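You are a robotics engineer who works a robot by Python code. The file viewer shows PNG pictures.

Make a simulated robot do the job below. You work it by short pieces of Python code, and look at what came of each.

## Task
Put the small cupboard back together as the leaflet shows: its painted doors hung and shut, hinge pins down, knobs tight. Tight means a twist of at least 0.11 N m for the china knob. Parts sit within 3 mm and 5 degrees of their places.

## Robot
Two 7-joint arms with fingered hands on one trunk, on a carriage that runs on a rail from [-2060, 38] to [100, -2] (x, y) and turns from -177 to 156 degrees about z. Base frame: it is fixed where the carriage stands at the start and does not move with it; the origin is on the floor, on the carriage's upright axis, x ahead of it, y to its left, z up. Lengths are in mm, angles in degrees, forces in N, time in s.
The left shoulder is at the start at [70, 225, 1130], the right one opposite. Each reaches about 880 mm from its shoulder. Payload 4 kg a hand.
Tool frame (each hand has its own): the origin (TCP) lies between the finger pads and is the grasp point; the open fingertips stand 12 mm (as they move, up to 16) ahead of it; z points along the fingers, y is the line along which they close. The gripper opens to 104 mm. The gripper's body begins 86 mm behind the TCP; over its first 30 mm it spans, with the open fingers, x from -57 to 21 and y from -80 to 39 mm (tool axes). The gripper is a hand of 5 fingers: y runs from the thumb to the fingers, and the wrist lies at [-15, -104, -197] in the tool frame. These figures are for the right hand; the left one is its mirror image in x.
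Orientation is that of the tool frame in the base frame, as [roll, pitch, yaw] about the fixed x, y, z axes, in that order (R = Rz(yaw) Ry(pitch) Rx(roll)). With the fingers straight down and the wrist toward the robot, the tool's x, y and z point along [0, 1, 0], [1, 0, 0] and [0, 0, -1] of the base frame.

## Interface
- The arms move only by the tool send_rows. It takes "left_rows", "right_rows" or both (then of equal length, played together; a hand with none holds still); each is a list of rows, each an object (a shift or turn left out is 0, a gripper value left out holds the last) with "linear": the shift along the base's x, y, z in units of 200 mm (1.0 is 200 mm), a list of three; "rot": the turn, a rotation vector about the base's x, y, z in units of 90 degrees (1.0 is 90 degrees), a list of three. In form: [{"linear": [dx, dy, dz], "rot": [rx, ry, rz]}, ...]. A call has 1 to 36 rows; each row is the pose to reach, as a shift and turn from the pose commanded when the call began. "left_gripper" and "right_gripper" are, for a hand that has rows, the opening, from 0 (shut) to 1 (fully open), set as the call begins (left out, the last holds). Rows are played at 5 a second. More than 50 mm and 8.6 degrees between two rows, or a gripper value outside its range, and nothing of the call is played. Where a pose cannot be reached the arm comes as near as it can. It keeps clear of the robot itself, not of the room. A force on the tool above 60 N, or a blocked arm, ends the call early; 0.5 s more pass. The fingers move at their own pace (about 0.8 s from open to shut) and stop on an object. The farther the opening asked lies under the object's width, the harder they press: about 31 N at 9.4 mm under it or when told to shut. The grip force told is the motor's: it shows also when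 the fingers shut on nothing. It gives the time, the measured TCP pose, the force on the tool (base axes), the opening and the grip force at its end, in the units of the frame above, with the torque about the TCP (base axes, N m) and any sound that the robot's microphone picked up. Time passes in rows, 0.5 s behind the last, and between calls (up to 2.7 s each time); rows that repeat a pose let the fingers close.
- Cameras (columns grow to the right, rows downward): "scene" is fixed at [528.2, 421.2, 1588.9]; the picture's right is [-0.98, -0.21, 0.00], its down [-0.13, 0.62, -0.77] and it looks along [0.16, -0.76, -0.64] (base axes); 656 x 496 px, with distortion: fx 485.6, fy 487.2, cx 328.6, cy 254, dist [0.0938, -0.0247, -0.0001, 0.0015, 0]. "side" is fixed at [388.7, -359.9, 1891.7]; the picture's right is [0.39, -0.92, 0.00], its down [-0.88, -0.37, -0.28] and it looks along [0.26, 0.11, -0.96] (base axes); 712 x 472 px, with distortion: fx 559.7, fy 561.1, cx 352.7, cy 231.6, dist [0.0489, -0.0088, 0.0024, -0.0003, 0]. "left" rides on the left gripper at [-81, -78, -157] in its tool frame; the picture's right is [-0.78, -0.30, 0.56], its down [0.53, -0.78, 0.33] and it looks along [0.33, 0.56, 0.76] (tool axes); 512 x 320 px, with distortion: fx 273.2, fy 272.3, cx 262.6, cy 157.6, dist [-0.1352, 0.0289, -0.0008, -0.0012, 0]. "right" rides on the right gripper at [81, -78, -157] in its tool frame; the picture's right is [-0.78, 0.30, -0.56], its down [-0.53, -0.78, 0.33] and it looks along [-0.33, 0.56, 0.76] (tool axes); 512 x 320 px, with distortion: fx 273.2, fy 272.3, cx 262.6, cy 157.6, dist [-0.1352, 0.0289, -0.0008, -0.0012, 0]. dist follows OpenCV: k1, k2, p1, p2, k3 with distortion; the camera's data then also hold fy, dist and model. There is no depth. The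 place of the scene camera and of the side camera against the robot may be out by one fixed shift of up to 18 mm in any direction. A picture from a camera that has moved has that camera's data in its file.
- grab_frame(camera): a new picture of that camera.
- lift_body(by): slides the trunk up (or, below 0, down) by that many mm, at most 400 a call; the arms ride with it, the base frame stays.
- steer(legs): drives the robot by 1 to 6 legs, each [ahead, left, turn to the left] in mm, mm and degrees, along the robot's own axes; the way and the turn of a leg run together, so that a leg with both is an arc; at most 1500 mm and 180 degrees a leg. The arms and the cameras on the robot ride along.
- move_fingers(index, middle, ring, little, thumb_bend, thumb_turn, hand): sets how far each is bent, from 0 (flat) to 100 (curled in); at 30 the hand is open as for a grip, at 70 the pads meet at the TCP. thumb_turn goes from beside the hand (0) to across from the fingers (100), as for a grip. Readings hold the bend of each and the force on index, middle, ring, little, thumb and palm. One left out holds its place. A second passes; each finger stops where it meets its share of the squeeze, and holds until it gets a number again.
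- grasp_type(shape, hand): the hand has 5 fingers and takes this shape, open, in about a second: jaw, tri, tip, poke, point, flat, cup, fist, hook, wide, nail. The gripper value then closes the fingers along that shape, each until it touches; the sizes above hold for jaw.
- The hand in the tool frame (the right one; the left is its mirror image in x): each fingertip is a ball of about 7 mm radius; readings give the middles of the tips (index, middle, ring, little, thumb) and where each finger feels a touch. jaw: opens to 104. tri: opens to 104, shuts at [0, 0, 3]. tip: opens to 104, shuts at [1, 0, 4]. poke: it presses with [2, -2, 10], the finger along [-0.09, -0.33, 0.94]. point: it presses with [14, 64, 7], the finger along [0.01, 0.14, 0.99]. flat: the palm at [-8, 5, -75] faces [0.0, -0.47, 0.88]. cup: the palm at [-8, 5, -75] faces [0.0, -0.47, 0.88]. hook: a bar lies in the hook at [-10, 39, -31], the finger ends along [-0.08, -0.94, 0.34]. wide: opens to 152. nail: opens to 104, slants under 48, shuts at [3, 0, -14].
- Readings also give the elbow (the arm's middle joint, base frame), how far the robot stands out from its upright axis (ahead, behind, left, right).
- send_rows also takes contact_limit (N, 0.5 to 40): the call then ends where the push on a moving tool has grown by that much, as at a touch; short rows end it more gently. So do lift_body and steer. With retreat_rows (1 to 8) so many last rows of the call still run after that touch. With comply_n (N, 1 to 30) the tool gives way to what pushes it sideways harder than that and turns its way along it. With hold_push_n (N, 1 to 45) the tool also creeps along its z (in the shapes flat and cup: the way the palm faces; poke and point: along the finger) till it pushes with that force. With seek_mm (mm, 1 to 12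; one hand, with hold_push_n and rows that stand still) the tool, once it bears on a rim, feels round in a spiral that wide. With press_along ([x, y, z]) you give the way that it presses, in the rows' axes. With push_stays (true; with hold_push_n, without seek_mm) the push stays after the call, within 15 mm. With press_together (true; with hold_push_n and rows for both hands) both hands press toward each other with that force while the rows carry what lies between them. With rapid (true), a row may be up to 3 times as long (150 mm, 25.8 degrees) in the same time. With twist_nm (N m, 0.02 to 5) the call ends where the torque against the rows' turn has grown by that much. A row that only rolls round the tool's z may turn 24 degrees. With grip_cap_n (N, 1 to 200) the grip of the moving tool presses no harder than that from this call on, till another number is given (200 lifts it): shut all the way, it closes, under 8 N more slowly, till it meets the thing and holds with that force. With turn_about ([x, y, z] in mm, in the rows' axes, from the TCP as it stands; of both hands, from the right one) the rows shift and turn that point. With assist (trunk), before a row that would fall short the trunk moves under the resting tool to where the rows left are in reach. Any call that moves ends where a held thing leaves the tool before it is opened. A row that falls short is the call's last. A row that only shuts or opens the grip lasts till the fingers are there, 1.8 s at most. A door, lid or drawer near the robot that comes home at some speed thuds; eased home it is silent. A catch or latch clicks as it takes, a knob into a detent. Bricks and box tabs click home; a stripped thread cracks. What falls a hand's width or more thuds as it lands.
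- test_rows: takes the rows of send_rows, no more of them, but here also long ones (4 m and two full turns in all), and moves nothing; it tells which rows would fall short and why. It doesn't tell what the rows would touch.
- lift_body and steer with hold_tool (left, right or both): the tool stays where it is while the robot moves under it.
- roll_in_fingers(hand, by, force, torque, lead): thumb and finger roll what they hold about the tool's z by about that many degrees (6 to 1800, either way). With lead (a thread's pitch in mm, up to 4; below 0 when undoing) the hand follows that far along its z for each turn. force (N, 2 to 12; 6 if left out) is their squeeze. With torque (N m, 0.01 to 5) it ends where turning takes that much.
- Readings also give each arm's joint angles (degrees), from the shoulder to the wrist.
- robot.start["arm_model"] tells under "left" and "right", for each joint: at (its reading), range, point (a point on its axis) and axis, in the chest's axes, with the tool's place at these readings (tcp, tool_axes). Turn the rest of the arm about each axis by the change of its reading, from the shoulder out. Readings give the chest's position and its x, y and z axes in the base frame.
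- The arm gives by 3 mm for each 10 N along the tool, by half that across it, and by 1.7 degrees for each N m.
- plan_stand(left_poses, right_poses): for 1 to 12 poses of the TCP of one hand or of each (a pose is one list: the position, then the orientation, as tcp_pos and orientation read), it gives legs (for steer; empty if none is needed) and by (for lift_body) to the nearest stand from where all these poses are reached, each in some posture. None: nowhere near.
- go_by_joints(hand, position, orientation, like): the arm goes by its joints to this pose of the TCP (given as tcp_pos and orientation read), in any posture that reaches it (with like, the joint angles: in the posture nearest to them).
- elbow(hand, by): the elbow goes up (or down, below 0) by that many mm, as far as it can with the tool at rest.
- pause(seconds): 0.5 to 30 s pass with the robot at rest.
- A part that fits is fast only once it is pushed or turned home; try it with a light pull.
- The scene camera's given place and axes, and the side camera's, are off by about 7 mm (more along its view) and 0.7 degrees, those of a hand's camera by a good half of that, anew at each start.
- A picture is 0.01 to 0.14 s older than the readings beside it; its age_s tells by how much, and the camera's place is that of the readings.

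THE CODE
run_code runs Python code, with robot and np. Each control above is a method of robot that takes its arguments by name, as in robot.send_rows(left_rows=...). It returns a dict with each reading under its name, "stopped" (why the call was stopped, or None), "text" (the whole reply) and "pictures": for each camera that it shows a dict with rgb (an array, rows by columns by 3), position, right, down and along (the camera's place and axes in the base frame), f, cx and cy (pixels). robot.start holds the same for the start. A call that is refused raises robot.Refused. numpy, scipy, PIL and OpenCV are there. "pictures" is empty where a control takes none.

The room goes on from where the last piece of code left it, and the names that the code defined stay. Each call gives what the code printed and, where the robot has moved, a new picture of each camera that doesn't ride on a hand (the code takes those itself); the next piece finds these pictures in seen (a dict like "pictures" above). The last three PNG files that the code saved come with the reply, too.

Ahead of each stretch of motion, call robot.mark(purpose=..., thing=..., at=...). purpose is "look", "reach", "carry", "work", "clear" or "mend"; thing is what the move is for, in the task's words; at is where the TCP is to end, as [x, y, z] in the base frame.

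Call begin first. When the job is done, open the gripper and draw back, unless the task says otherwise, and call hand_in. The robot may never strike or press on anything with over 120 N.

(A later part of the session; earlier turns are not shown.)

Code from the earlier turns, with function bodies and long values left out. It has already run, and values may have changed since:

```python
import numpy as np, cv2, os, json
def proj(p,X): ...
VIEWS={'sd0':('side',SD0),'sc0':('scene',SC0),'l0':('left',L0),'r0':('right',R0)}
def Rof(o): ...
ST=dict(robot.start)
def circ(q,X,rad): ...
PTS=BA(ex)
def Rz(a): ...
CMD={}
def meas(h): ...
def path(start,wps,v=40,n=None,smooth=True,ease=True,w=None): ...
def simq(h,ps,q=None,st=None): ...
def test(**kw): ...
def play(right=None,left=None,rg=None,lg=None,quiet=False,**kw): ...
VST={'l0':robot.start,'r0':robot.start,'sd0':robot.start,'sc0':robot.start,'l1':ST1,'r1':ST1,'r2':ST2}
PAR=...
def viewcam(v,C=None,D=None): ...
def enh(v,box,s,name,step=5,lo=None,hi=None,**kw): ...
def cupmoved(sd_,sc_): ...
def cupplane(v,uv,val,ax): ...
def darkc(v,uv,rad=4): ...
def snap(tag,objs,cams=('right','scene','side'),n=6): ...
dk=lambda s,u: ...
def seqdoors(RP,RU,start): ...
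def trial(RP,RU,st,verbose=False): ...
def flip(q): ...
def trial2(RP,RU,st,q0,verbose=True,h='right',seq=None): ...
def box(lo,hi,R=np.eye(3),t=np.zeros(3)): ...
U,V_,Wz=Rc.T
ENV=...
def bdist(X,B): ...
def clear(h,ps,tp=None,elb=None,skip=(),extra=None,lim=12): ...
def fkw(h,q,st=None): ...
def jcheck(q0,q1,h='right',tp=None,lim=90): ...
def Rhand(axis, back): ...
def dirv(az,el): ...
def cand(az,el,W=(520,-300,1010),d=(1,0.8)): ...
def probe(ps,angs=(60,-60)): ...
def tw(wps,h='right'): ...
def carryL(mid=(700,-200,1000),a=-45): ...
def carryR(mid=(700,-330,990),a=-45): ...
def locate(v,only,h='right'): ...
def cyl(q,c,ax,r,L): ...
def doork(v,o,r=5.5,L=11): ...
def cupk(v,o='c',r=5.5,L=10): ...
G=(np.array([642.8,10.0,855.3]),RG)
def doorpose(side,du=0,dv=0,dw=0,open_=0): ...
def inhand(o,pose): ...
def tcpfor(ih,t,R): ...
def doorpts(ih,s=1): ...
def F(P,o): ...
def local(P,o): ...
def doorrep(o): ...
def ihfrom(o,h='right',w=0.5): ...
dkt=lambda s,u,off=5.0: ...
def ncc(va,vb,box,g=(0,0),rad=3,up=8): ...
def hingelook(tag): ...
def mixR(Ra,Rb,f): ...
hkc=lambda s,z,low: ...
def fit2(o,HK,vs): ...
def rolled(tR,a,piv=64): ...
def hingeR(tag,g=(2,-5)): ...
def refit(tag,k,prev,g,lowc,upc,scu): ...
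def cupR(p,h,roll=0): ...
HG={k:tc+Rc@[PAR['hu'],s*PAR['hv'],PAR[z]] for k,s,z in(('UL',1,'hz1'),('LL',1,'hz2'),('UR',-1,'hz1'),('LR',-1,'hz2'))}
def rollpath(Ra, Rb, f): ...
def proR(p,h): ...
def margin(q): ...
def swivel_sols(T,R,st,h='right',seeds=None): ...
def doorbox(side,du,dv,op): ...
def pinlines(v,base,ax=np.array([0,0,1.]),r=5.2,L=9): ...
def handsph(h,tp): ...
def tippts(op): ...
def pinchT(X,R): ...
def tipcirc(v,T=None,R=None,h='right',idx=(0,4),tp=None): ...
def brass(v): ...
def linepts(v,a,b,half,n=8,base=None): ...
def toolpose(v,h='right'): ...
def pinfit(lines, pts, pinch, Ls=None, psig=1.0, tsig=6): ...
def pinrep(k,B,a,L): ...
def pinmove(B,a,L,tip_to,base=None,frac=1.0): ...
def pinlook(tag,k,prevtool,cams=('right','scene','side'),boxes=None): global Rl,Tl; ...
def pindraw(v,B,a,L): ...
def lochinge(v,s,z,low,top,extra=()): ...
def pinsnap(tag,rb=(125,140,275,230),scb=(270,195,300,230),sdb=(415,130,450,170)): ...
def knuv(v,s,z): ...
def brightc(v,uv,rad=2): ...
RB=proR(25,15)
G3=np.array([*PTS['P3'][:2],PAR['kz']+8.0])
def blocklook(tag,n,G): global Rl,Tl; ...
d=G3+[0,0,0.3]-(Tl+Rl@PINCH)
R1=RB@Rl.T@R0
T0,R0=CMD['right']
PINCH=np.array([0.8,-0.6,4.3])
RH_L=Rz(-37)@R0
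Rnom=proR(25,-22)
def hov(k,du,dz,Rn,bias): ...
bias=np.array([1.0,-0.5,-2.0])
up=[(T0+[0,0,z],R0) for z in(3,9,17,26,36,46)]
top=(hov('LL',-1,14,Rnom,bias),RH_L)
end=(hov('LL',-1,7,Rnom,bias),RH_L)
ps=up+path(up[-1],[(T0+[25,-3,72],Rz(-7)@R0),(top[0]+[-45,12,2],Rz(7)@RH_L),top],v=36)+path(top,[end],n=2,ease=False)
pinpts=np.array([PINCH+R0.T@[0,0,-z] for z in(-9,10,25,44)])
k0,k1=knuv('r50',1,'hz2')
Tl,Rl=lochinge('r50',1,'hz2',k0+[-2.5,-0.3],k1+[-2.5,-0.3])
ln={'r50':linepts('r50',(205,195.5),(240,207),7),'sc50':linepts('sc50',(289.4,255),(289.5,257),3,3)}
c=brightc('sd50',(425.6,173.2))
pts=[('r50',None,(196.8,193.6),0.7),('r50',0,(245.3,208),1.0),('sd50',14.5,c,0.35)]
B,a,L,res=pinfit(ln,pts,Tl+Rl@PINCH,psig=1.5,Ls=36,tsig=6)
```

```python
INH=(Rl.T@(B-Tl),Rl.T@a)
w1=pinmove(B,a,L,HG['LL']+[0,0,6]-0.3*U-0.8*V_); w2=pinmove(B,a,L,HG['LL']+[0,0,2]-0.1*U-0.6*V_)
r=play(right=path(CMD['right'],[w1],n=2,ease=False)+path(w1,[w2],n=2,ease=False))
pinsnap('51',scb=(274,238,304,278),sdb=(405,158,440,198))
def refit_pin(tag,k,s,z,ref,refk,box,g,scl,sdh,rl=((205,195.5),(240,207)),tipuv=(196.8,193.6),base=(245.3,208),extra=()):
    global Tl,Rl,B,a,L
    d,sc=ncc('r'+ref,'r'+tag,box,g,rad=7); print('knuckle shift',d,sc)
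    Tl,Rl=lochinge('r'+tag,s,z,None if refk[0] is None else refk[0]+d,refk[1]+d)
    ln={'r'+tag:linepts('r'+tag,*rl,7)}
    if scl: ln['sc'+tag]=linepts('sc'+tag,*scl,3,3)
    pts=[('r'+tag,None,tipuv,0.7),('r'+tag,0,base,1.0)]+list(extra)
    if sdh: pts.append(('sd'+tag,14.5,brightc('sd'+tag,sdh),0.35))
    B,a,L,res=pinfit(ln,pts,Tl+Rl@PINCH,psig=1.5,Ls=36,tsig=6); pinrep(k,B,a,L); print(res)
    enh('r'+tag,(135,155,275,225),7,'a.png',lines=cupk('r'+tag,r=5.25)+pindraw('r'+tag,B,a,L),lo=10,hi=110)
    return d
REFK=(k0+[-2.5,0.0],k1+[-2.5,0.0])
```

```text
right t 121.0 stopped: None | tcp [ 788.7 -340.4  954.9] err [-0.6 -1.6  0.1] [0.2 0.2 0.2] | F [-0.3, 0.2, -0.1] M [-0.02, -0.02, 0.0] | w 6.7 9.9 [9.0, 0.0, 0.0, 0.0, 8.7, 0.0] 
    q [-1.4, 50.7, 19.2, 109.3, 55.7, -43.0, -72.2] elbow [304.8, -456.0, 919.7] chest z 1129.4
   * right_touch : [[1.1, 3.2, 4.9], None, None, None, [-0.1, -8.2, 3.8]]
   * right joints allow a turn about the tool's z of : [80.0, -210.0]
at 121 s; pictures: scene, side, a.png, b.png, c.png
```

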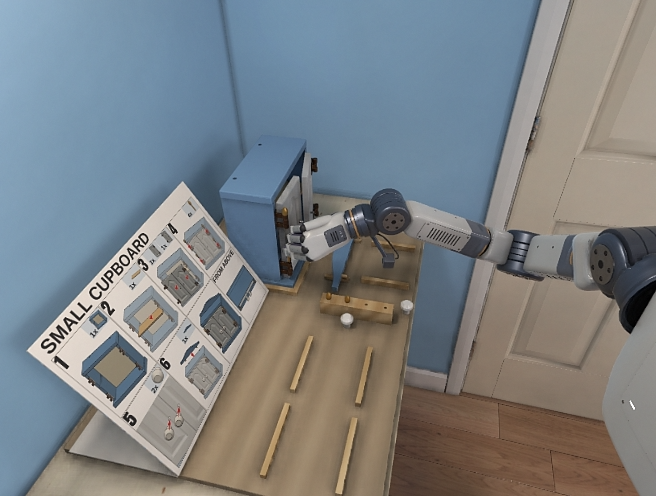

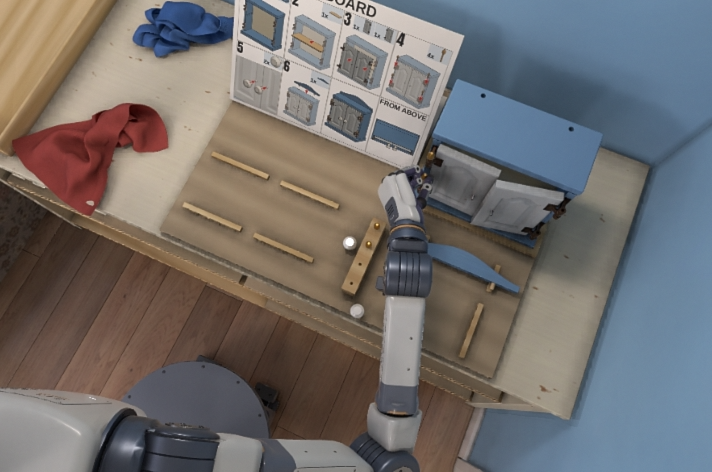

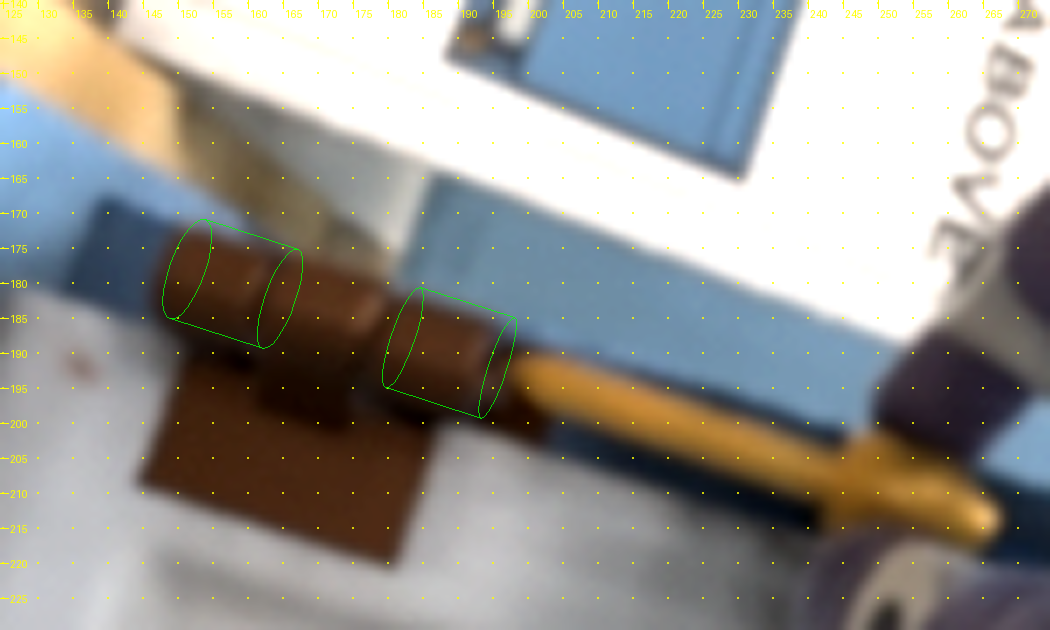

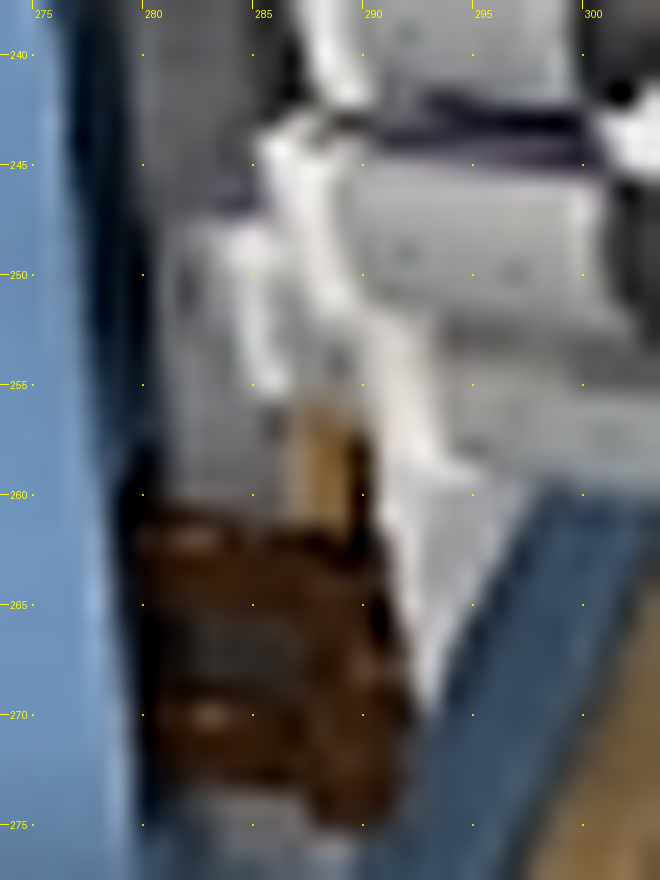

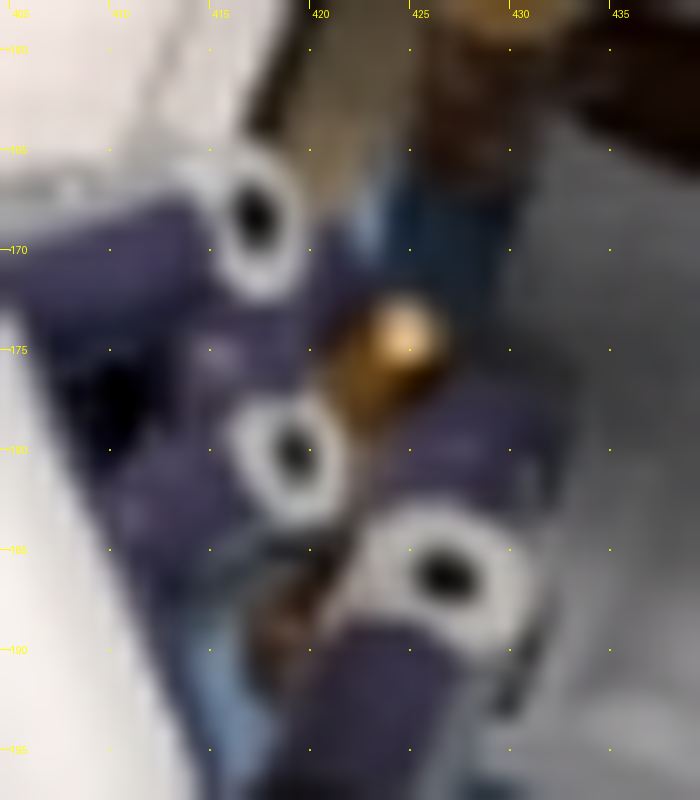

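```python
d=refit_pin('51','LL',1,'hz2','50',REFK,(150,166,192,205),(6,10),((288.3,257),(288.5,260)),(424.7,174.3),tipuv=(196.8,193.0))
```

```text
knuckle shift [5.875 9.375] 0.957
r51 [ 0.12 -0.19 -0.61 -0.01  0.02  0.04]

pts>0.8px []
tip [-1.28  0.    0.72] head base [-0.3  -0.56 36.7 ] lean (du,dv per height, deg) [ 1.56 -0.9 ] L 36
[-0.6 -0.3 -0.2 -0.1 -0.1  0.2  0.5  0.6 -0.9  0.3  0.7 -0.4 -0.9  0.5  0.4  0.5  0.1 -0.1 -0.5  0.6  0.3 -0.2  0. ]
at 121 s; pictures: a.png
```

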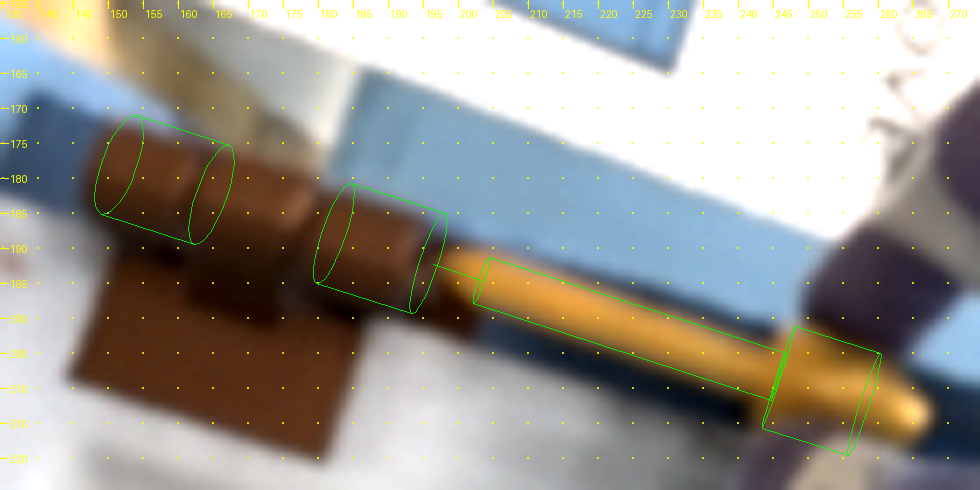

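```python
T0,R0=CMD['right']
ps=[(T0+f*(0.5*U)-z*Wz,R0) for f,z in((1,0.4),(1,1.5),(1,3.3),(1,5.5))]
robot.mark(purpose='work',thing='hinge pin',at=[float(x) for x in T0-37*Wz])
r=play(right=ps)
pinsnap('52',scb=(274,238,304,278),sdb=(405,158,440,198))
enh('r52',(165,165,275,225),9,'a.png',lo=10,hi=110)
c=brightc('sd52',(424.3,175.3)); print(c,cupplane('sd52',c,53.85+31.5+14.5,2)-[PAR['hu'],PAR['hv'],0])
```

```text
right t 122.1 stopped: None | tcp [ 790.8 -340.2  950.9] err [ 1.  -1.4  1.6] [0.2 0.  0.2] | F [0.8, -0.5, 1.8] M [0.01, 0.01, -0.02] | w 6.6 10.4 [9.1, 0.0, 0.0, 0.0, 8.8, 0.0] 
    q [-1.4, 50.5, 18.9, 108.8, 55.7, -42.4, -72.6] elbow [305.8, -459.6, 917.9] chest z 1129.5
   * right_touch : [[0.5, 4.5, 5.0], None, None, None, [0.2, -7.5, 4.0]]
   * right joints allow a turn about the tool's z of : [80.0, -210.0]
[424.73 174.11] [ 2.53582988 -0.24123446 99.9       ]
at 122 s; pictures: scene, side, b.png, c.png, a.png
```

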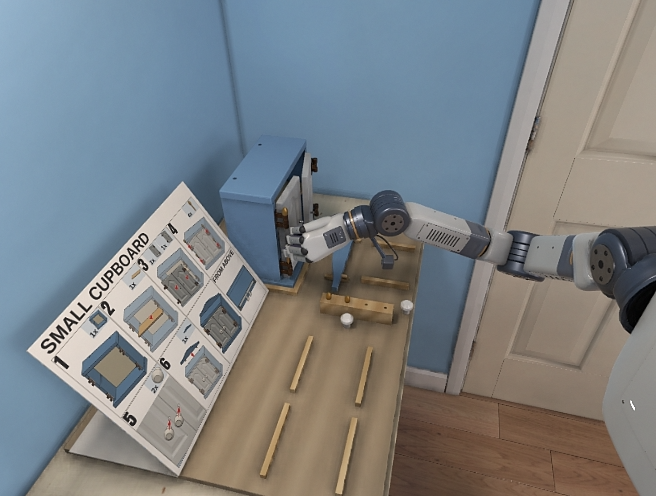

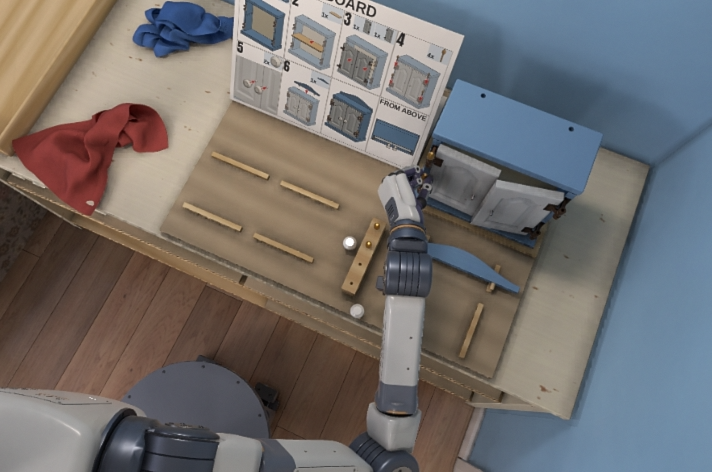

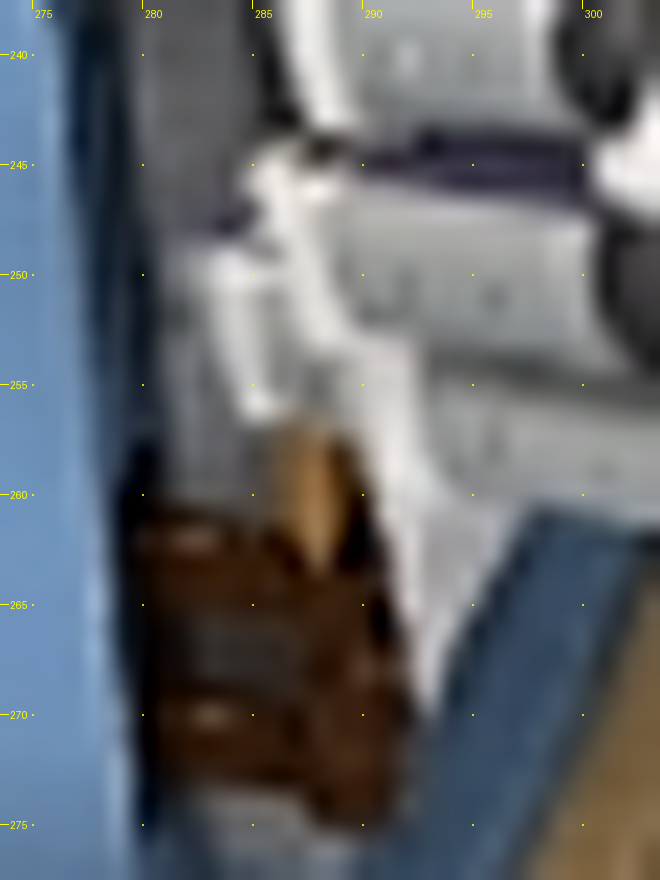

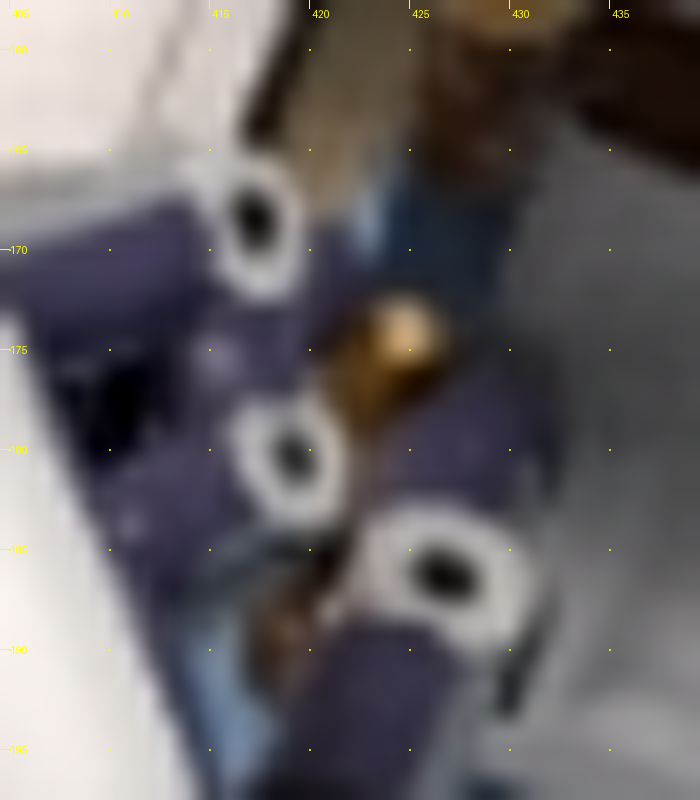

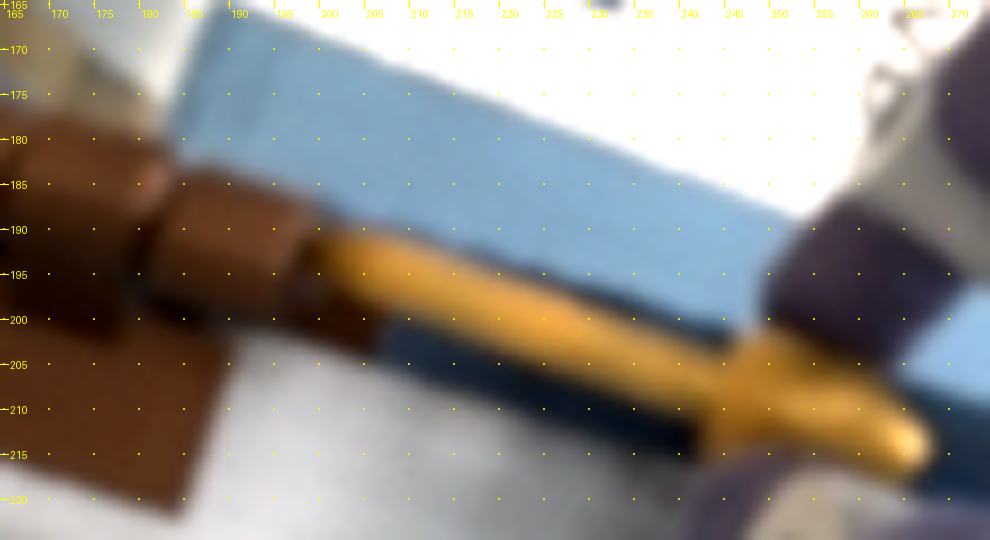

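```python
T0,R0=CMD['right']
lat=-1.0*U-0.75*V_
ps=[(T0+f*lat+z*Wz,R0) for f,z in((0,3.5),(0.6,5.6),(1,5.4),(1,4),(1,2),(1,-0.5))]
robot.mark(purpose='mend',thing='hinge pin',at=[float(x) for x in ps[-1][0]])
r=play(right=ps)
pinsnap('53',scb=(274,238,304,278),sdb=(405,158,440,198))
enh('r53',(165,165,275,225),9,'a.png',lo=10,hi=110)
c=brightc('sd53',(424.3,175.3)); print(c,cupplane('sd53',c,53.85+31.5+14.5,2)-[PAR['hu'],PAR['hv'],0])
```

```text
right t 123.7 stopped: None | tcp [ 790.2 -341.4  947.9] err [ 1.5 -1.8 -0.9] [0.1 0.2 0.3] | F [1.1, -0.3, -0.7] M [-0.03, -0.02, -0.01] | w 6.6 10.0 [8.9, 0.0, 0.0, 0.1, 8.8, 0.0] 
    q [-1.8, 50.6, 19.0, 108.8, 55.9, -42.2, -72.8] elbow [302.3, -455.1, 916.7] chest z 1129.4
   * right_touch : [[1.4, 4.1, 5.1], None, None, None, [-0.4, -7.7, 4.0]]
   * right joints allow a turn about the tool's z of : [80.0, -210.0]
[425.05 175.42] [ 0.43582988 -1.64123446 99.9       ]
at 124 s; pictures: scene, side, b.png, c.png, a.png
```

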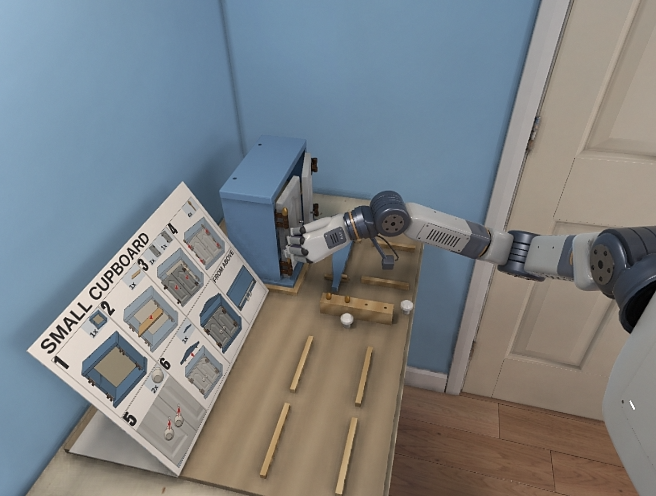

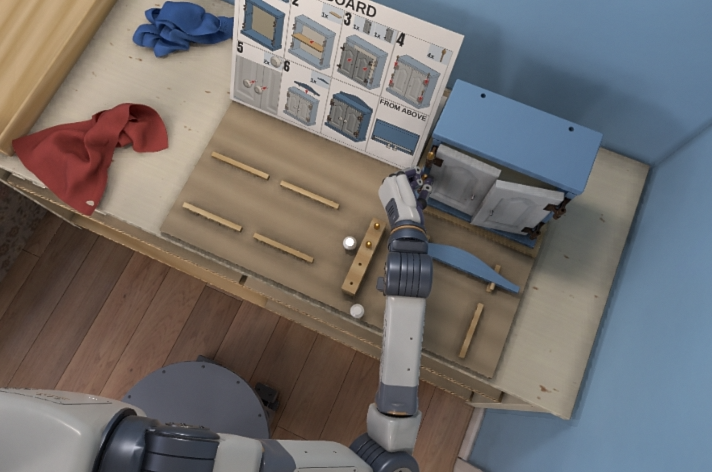

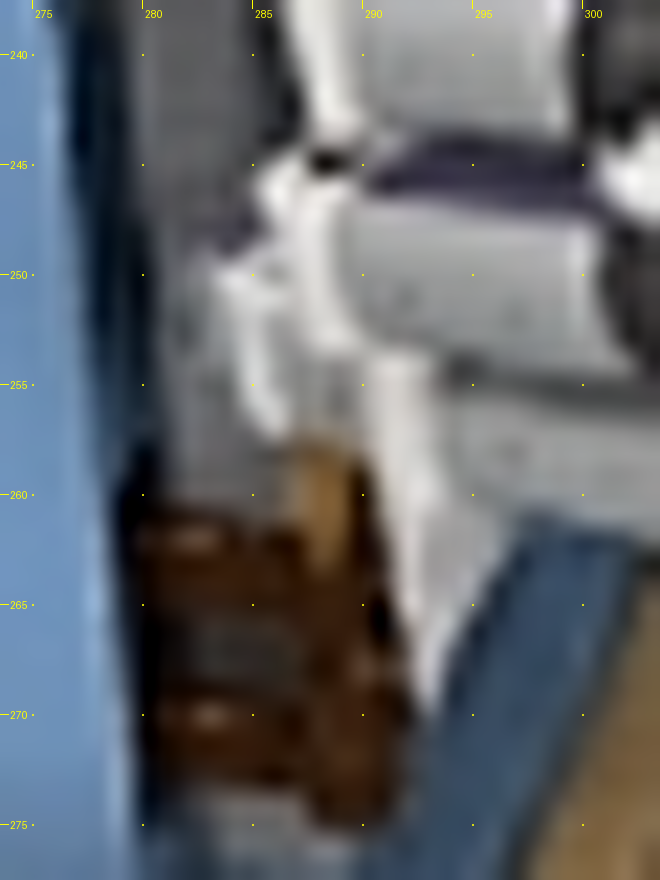

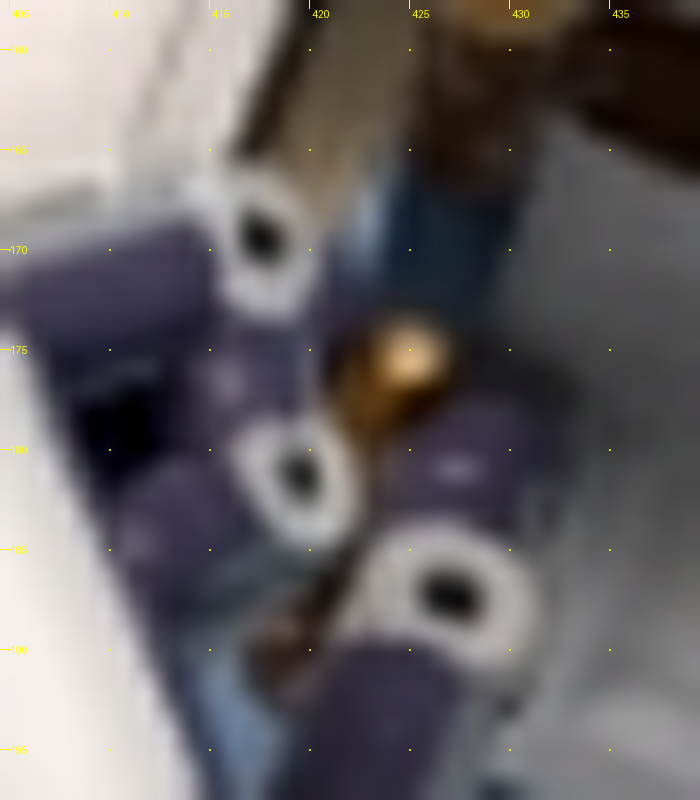

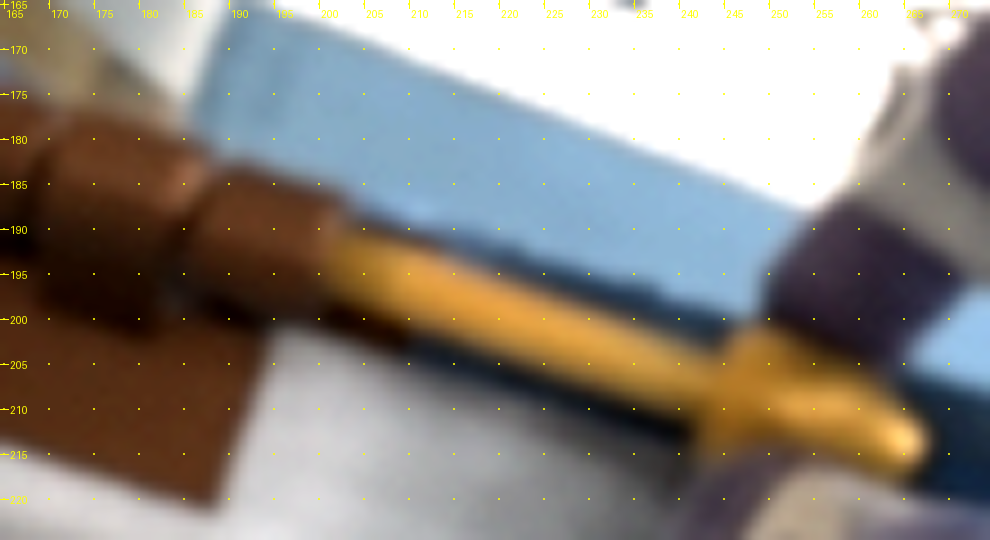

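```python
T0,R0=CMD['right']
seq=[(0.5,0.5,-2),(1.1,0.9,-4.5),(1.5,1.0,-6.5),(1.5,1.0,-8),(1.5,1.0,-9.5),(1.3,1.0,-11.5),(0.9,1.0,-14),(0.4,1.0,-17),(0,1.0,-19.5),(0,1.0,-22),(0,1.0,-25),(0,1.0,-28),(0,1.0,-30.5),(0,1.0,-32.5)]
ps=[(T0+du*U+dv*V_+dz*Wz,R0) for du,dv,dz in seq]
robot.mark(purpose='work',thing='hinge pin',at=[float(x) for x in ps[-1][0]])
r=play(right=ps,contact_limit=6)
print(ST['right_fingertips'],'went',(T0-meas('right')[0]))
vs=snap('54','c')
enh('r54',(165,160,285,245),8,'a.png',lo=10,hi=130)
enh('sc54',(270,238,310,285),16,'b.png',lo=10,hi=170)
print(cupmoved(VIEWS['sd54'][1]['rgb'],VIEWS['sc54'][1]['rgb']),'right door',ncc('sd35','sd54',(538,200,556,214)))
```

```text
right t 126.9 stopped: None | tcp [ 789.  -339.6  916.6] err [ 0.2 -1.   0.3] [0.  0.1 0.2] | F [-0.4, 0.2, 1.5] M [0.0, -0.02, 0.0] | w 7.4 4.4 [4.8, 0.1, 0.0, 0.0, 3.7, 0.1] 
    q [-4.1, 48.6, 17.6, 107.1, 55.5, -38.1, -75.3] elbow [293.7, -453.3, 907.1] chest z 1129.4
   * right_touch : [[-0.5, 4.6, 4.4], None, None, None, [-0.3, -7.9, 3.2]]
   * right joints allow a turn about the tool's z of : [80.0, -210.0]
[[0.9, 9.0, 4.2], [-7.6, -3.4, -56.6], [-24.9, -4.7, -64.4], [-35.9, -5.6, -70.1], [0.0, -12.5, 4.2]] went [-0.25196895  0.02501691 32.15250909]
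[(array([ 0.12, -0.35], dtype=float32), 0.96), (array([ 0.14, -0.33], dtype=float32), 0.955), (array([-0.55,  0.02], dtype=float32), 0.935)] right door (array([0., 0.]), 0.998)
at 127 s; pictures: scene, side, a.png, b.png
```

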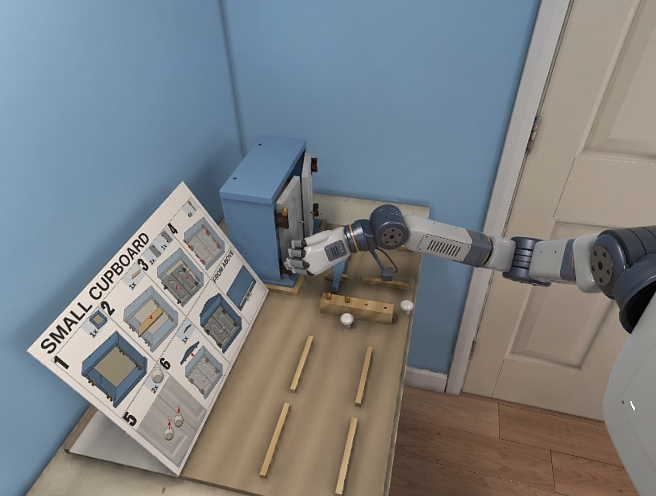

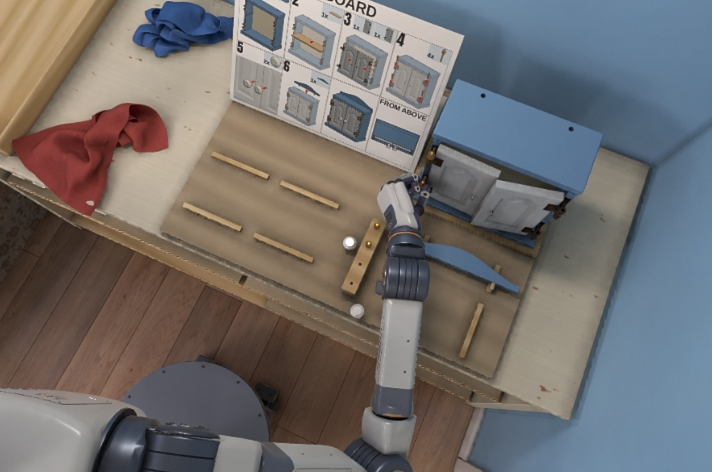

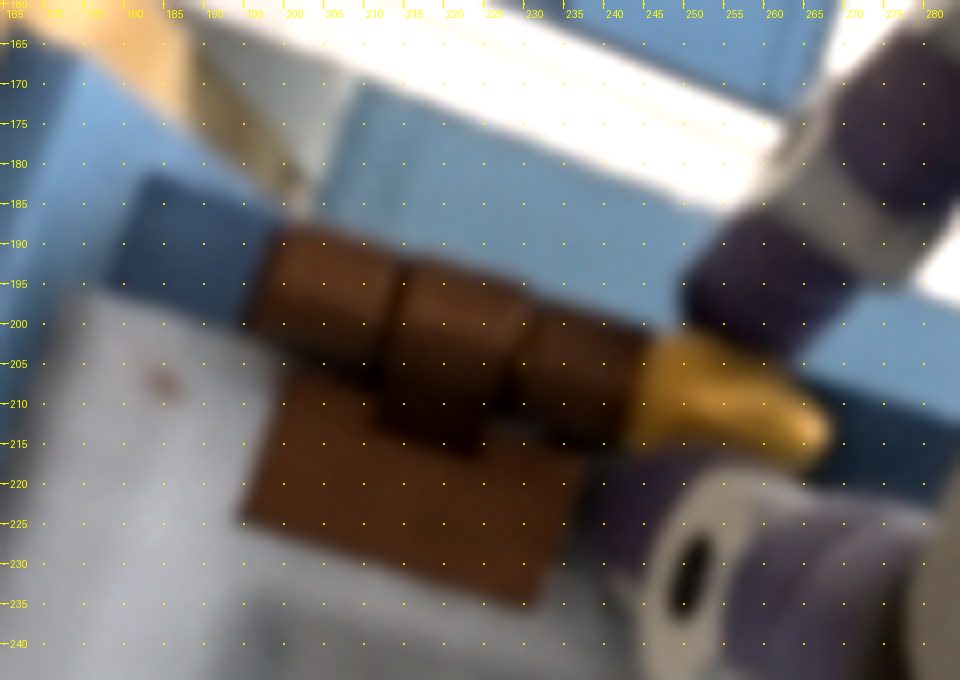

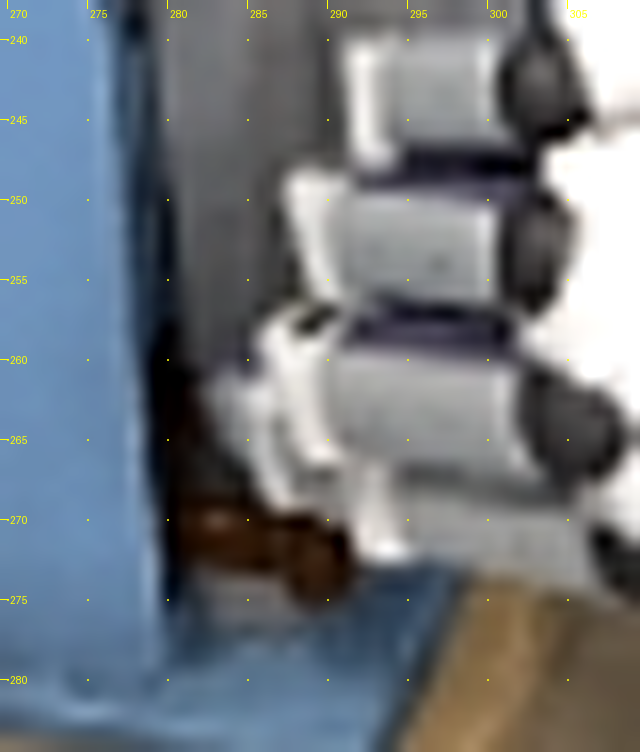

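```python
S=VST['r34']; q=S['right_joint angles']; st=(*S['robot x, y, heading'],S['chest position'][2])
T,R,P=fkw('right',q,st); print(T,S['right_tcp_pos'],P.round(0))
Wp=np.array(S['right_tcp_pos'])+Rof(S['right_orientation'])@[-15,-104,-197]; print('wrist',Wp)
for v,nm,bx,s in(('sd34','a.png',(480,240,660,420),5),('sc34','b.png',(340,100,500,260),5)):
    qq=viewcam(v); ln=[circ(qq,P[5],45),circ(qq,P[6],45),circ(qq,Wp,3)]
    for y in(-758,): ln+=[proj(qq,np.array([[x,y,822] for x in np.linspace(450,1060,20)])),proj(qq,np.array([[x,y,975] for x in np.linspace(450,1060,20)]))]
    enh(v,bx,s,nm,lines=ln,step=10)
T0,R0=CMD['right']
for p in(15,25,40):
  for h in(0,6,12,18):
    Rh=proR(p,h); out=[]
    for k in('UR','LR'):
        Tk=pinchT(HG[k]+[0,0,57],Rh); Te=pinchT(HG[k]+[0,0,7],Rh)
        t=tw([(T0+[-60,0,40],R0),(np.array([680,-450,1000.]),proR(p,0)),(Tk+[-40,0,0],Rh),(Tk,Rh),(Te,Rh)])
        sq=simq('right',path((T0,R0),[(Tk,Rh)],v=40))[-1]
        out.append((t[:22],sq[0].round(0).astype(int).tolist(),round(sq[1],1),sq[2][5].round(0).tolist(),sq[2][6].round(0).tolist()))
    print(p,h,out)
```

```text
[ 785.08374754 -515.00206174  944.25406281] [787.9, -511.6, 944.4] [[ 204. -137. 1130.]
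 [ 222. -204. 1130.]
 [ 261. -274. 1067.]
 [ 368. -443.  935.]
 [ 443. -515.  934.]
 [ 609. -651.  969.]
 [ 647. -611.  967.]]
wrist [ 612.6082472  -647.73079349  968.71477874]
15 0 [('every row is in reach', [19, 72, 27, 55, 116, -77, -142], np.float64(0.0), [597.0, -675.0, 1162.0], [640.0, -642.0, 1150.0]), ('every row is in reach', [11, 61, 33, 52, 113, -76, -155], np.float64(0.0), [597.0, -675.0, 1034.0], [640.0, -642.0, 1022.0])]
15 6 [('every row is in reach', [35, 73, 14, 45, 118, -85, -149], np.float64(0.0), [609.0, -694.0, 1162.0], [648.0, -657.0, 1150.0]), ('every row is in reach', [22, 64, 25, 41, 114, -85, -161], np.float64(0.0), [609.0, -694.0, 1034.0], [648.0, -657.0, 1022.0])]
15 12 [('every row is in reach', [59, 71, -2, 30, 112, -96, -156], np.float64(0.0), [623.0, -712.0, 1162.0], [658.0, -671.0, 1150.0]), ('right hand would fall ', [43, 65, 10, 23, 111, -95, -170], np.float64(0.0), [623.0, -712.0, 1034.0], [658.0, -671.0, 1022.0])]
15 18 [('right hand would fall ', [72, 69, -5, 22, 104, -108, -159], np.float64(40.2), [628.0, -717.0, 1174.0], [656.0, -671.0, 1161.0]), ('right hand would fall ', [51, 61, 36, 17, 77, -106, -171], np.float64(45.1), [622.0, -715.0, 1020.0], [653.0, -672.0, 1009.0])]
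25 0 [('every row is in reach', [33, 78, 6, 50, 118, -79, -136], np.float64(0.0), [612.0, -675.0, 1194.0], [652.0, -642.0, 1175.0]), ('every row is in reach', [15, 67, 23, 50, 113, -77, -146], np.float64(0.0), [612.0, -675.0, 1066.0], [652.0, -642.0, 1047.0])]
25 6 [('every row is in reach', [56, 75, -7, 39, 113, -90, -142], np.float64(0.0), [624.0, -693.0, 1194.0], [660.0, -656.0, 1175.0]), ('every row is in reach', [29, 68, 13, 39, 113, -86, -153], np.float64(0.0), [624.0, -693.0, 1066.0], [660.0, -656.0, 1047.0])]
25 12 [('every row is in reach', [82, 69, -19, 20, 100, -102, -153], np.float64(0.0), [637.0, -709.0, 1194.0], [669.0, -668.0, 1175.0]), ('right hand would fall ', [54, 67, -3, 20, 106, -97, -164], np.float64(0.0), [637.0, -709.0, 1066.0], [669.0, -668.0, 1047.0])]
25 18 [('right hand would fall ', [104, 64, -20, 3, 77, -112, -165], np.float64(49.9), [641.0, -708.0, 1213.0], [666.0, -664.0, 1192.0]), ('right hand would fall ', [67, 65, 0, 9, 90, -104, -171], np.float64(19.4), [641.0, -711.0, 1068.0], [670.0, -668.0, 1049.0])]
40 0 [('every row is in reach', [75, 72, -20, 35, 97, -95, -128], np.float64(0.0), [644.0, -675.0, 1236.0], [677.0, -642.0, 1208.0]), ('every row is in reach', [38, 71, -1, 41, 108, -85, -136], np.float64(0.0), [644.0, -675.0, 1108.0], [677.0, -642.0, 1080.0])]
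40 6 [('every row is in reach', [96, 66, -29, 15, 86, -103, -141], np.float64(0.0), [655.0, -689.0, 1236.0], [685.0, -653.0, 1208.0]), ('every row is in reach', [57, 69, -12, 27, 102, -94, -146], np.float64(0.0), [655.0, -689.0, 1108.0], [685.0, -653.0, 1080.0])]
40 12 [('right hand would fall ', [87, 66, -12, 26, 78, -114, -140], np.float64(59.1), [646.0, -684.0, 1252.0], [669.0, -645.0, 1222.0]), ('right hand would fall ', [79, 64, -19, 8, 87, -103, -158], np.float64(24.3), [666.0, -693.0, 1114.0], [691.0, -653.0, 1086.0])]
40 18 [('right hand would fall ', [97, 71, -49, 26, 107, -114, -142], np.float64(90.4), [649.0, -679.0, 1260.0], [667.0, -637.0, 1229.0]), ('right hand would fall ', [64, 67, -7, 25, 90, -112, -153], np.float64(83.2), [661.0, -687.0, 1137.0], [678.0, -644.0, 1107.0])]
at 127 s; pictures: scene, side, a.png, b.png
```

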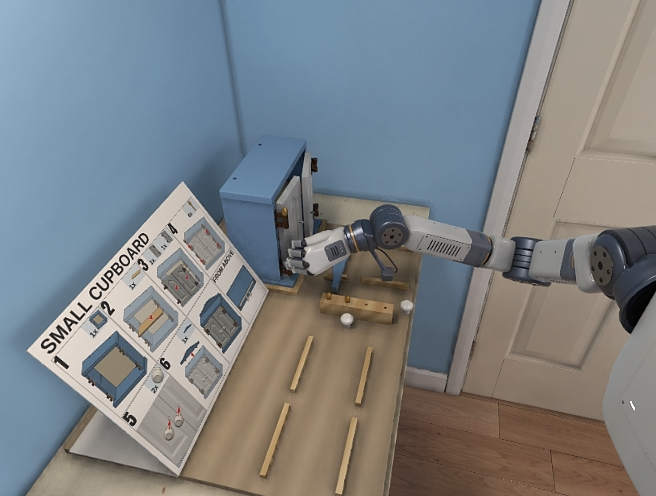

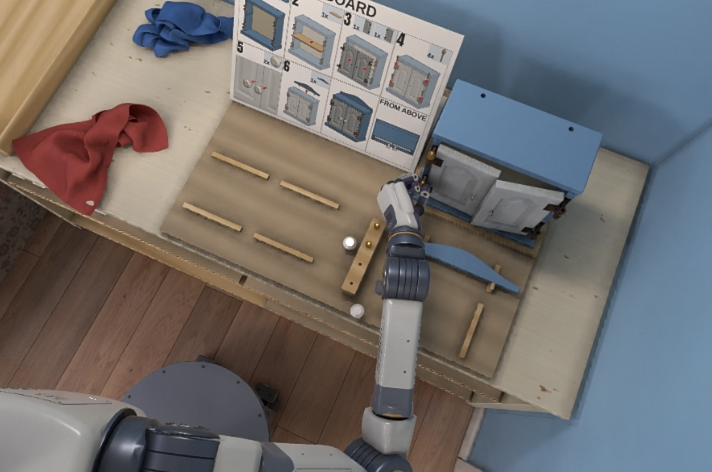

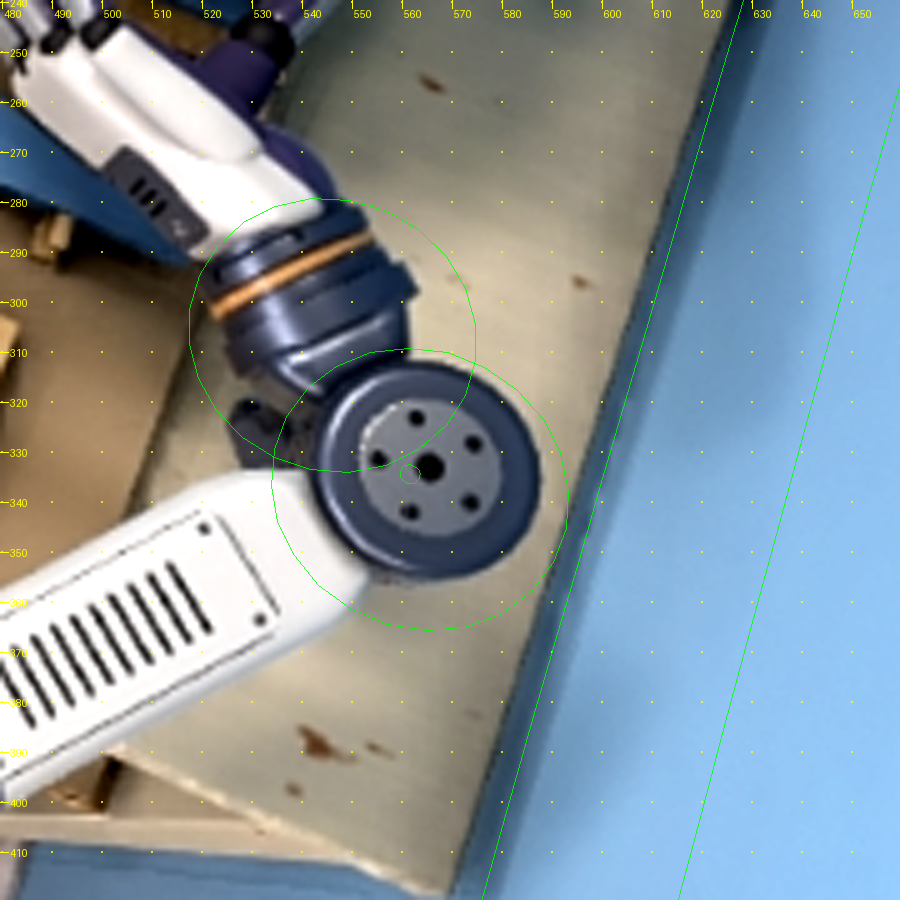

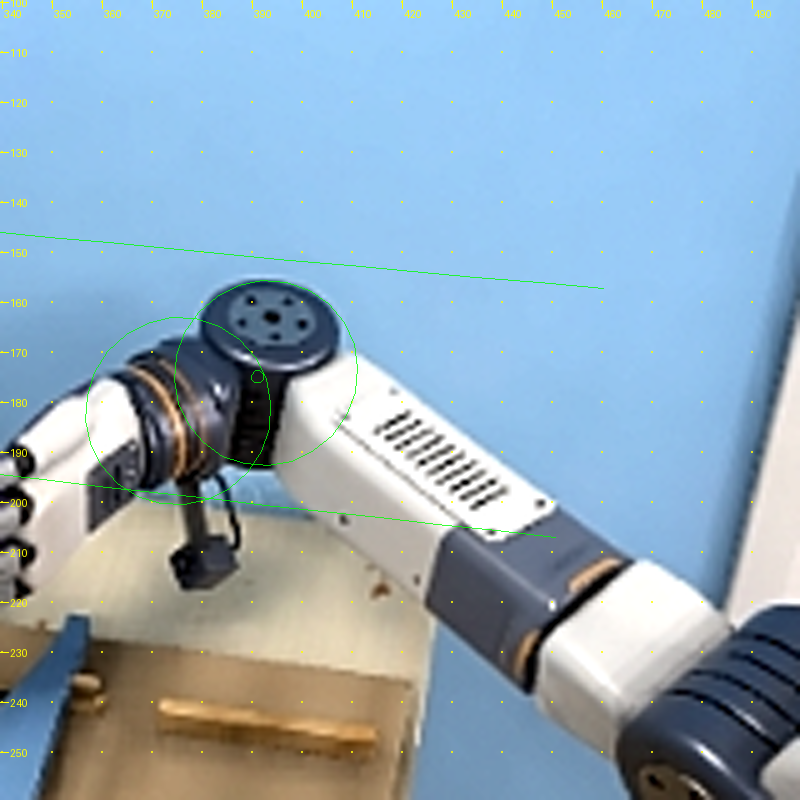

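```python
def release_and_reach(n,via,heading=20,rg=0.25):
    global RB,G
    T0,R0=CMD['right']; hd=R0[:,2]*[1,1,0]; hd/=np.linalg.norm(hd)
    robot.mark(purpose='clear',thing='hinge pin',at=[float(x) for x in T0-30*hd])
    r=play(right=[(T0+[0,0,0.3]-0.3*hd,R0),(T0+[0,0,0.5]-0.8*hd,R0)],rg=rg,quiet=True); print(ST['right_fingertips'],ST['right_ft_force'])
    T0,R0=CMD['right']
    RB=proR(25,heading); G=np.array([*PTS[n][:2],PAR['kz']+8.0]); Tg=pinchT(G,RB)-[0,0,1]
    wps=[(T0-25*hd+[0,0,4],R0)]+[(np.array(p,float),mixR(R0,RB,f)) for p,f in via]+[(Tg-34*RB[:,2]+[0,0,20],mixR(R0,RB,0.95)),(Tg-22*RB[:,2]+[0,0,5],RB),(Tg-12*RB[:,2],RB)]
    ps=[(T0-5*hd+[0,0,0.5],R0)]+path((T0,R0),wps,v=36)
    print(len(ps),clear('right',ps,tp=tippts(26),lim=15)); test(right=ps)
    robot.mark(purpose='reach',thing='hinge pin',at=[float(x) for x in Tg])
    return ps
PINCH=np.array([0.8,-1.0,4.3])
ENV['pins']=box((647,-298,870),(700,-284,887))
ps=release_and_reach('P2',[((700,-318,945),0.45)])
print([p[0].round(0) for p in ps])
```

```text
[[0.2, 20.3, 4.4], [-8.9, -4.9, -49.3], [-26.0, -6.1, -55.7], [-37.1, -7.1, -61.6], [-0.1, -21.0, 2.9]] [-0.4, -0.6, 0.1]
11 {'h1hz2': (5.0, 'th', 0), 'doorL': (12.1, 'th', 0), 'block': (6.1, 'idx', 10), 'pins': (7.0, 'idx', 10), 'k1': (14.5, 'idx', 10)}
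every row is in reach
right fingertips at the last pose, as now bent (base frame): [[637.0, -277.0, 883.0], [604.0, -316.0, 914.0], [605.0, -317.0, 932.0], [605.0, -319.0, 945.0], [650.0, -316.0, 884.0]]
[array([ 783., -337.,  917.]), array([ 774., -333.,  919.]), array([ 750., -327.,  925.]), array([ 729., -323.,  936.]), array([ 709., -320.,  944.]), array([ 685., -315.,  944.]), array([ 655., -311.,  938.]), array([ 629., -307.,  926.]), array([ 622., -301.,  909.]), array([ 633., -298.,  891.]), array([ 640., -296.,  885.])]
at 128 s; pictures: scene, side
```

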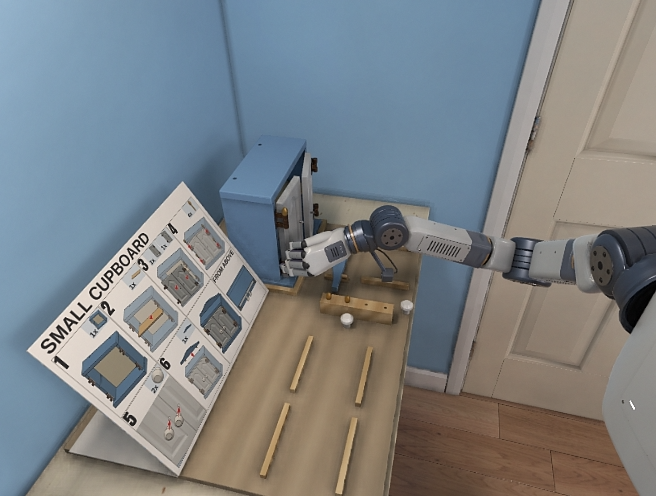

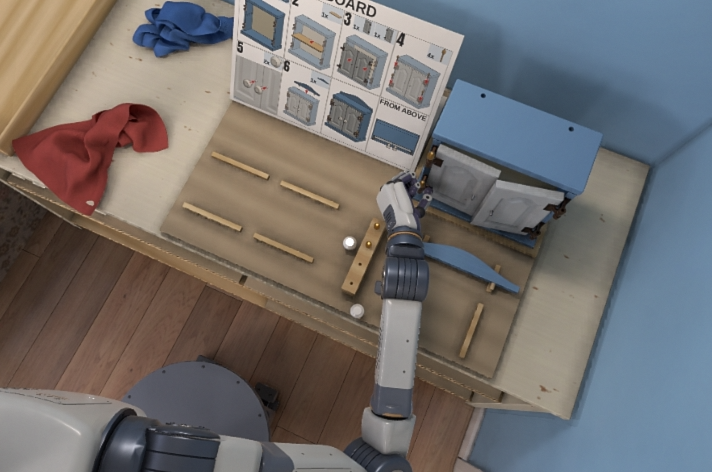

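```python
r=play(right=ps)
blocklook('55','P2',G)
```

```text
right t 131.1 stopped: None | tcp [ 638.6 -298.6  885. ] err [-0.9 -2.9 -0. ] [-0.1  0.2 -0.1] | F [-0.4, -0.5, -1.3] M [0.03, 0.01, 0.02] | w 28.0 0.0 [0.0, 0.0, 0.0, 0.0, 0.0, 0.0] 
    q [-26.0, 44.3, 37.6, 109.7, 111.4, -64.4, -136.3] elbow [199.0, -461.9, 913.6] chest z 1130.1
   * right joints allow a turn about the tool's z of : [180.0, -230.0]
located [ 637.72 -297.75  885.79] cmd [ 639.51 -295.7   885.04] read [638.6, -298.6, 885.0] rot vs cmd [ 0.29 -0.38  0.12] VD [-0.88 -0.89 -0.38  0.04 -0.63  0.18]
grip point in tool [-0.3  0.3 18.4] [0.2, 20.3, 4.4] [-0.1, -21.0, 2.9]
at 131 s; pictures: scene, side, a.png, b.png, c.png
```

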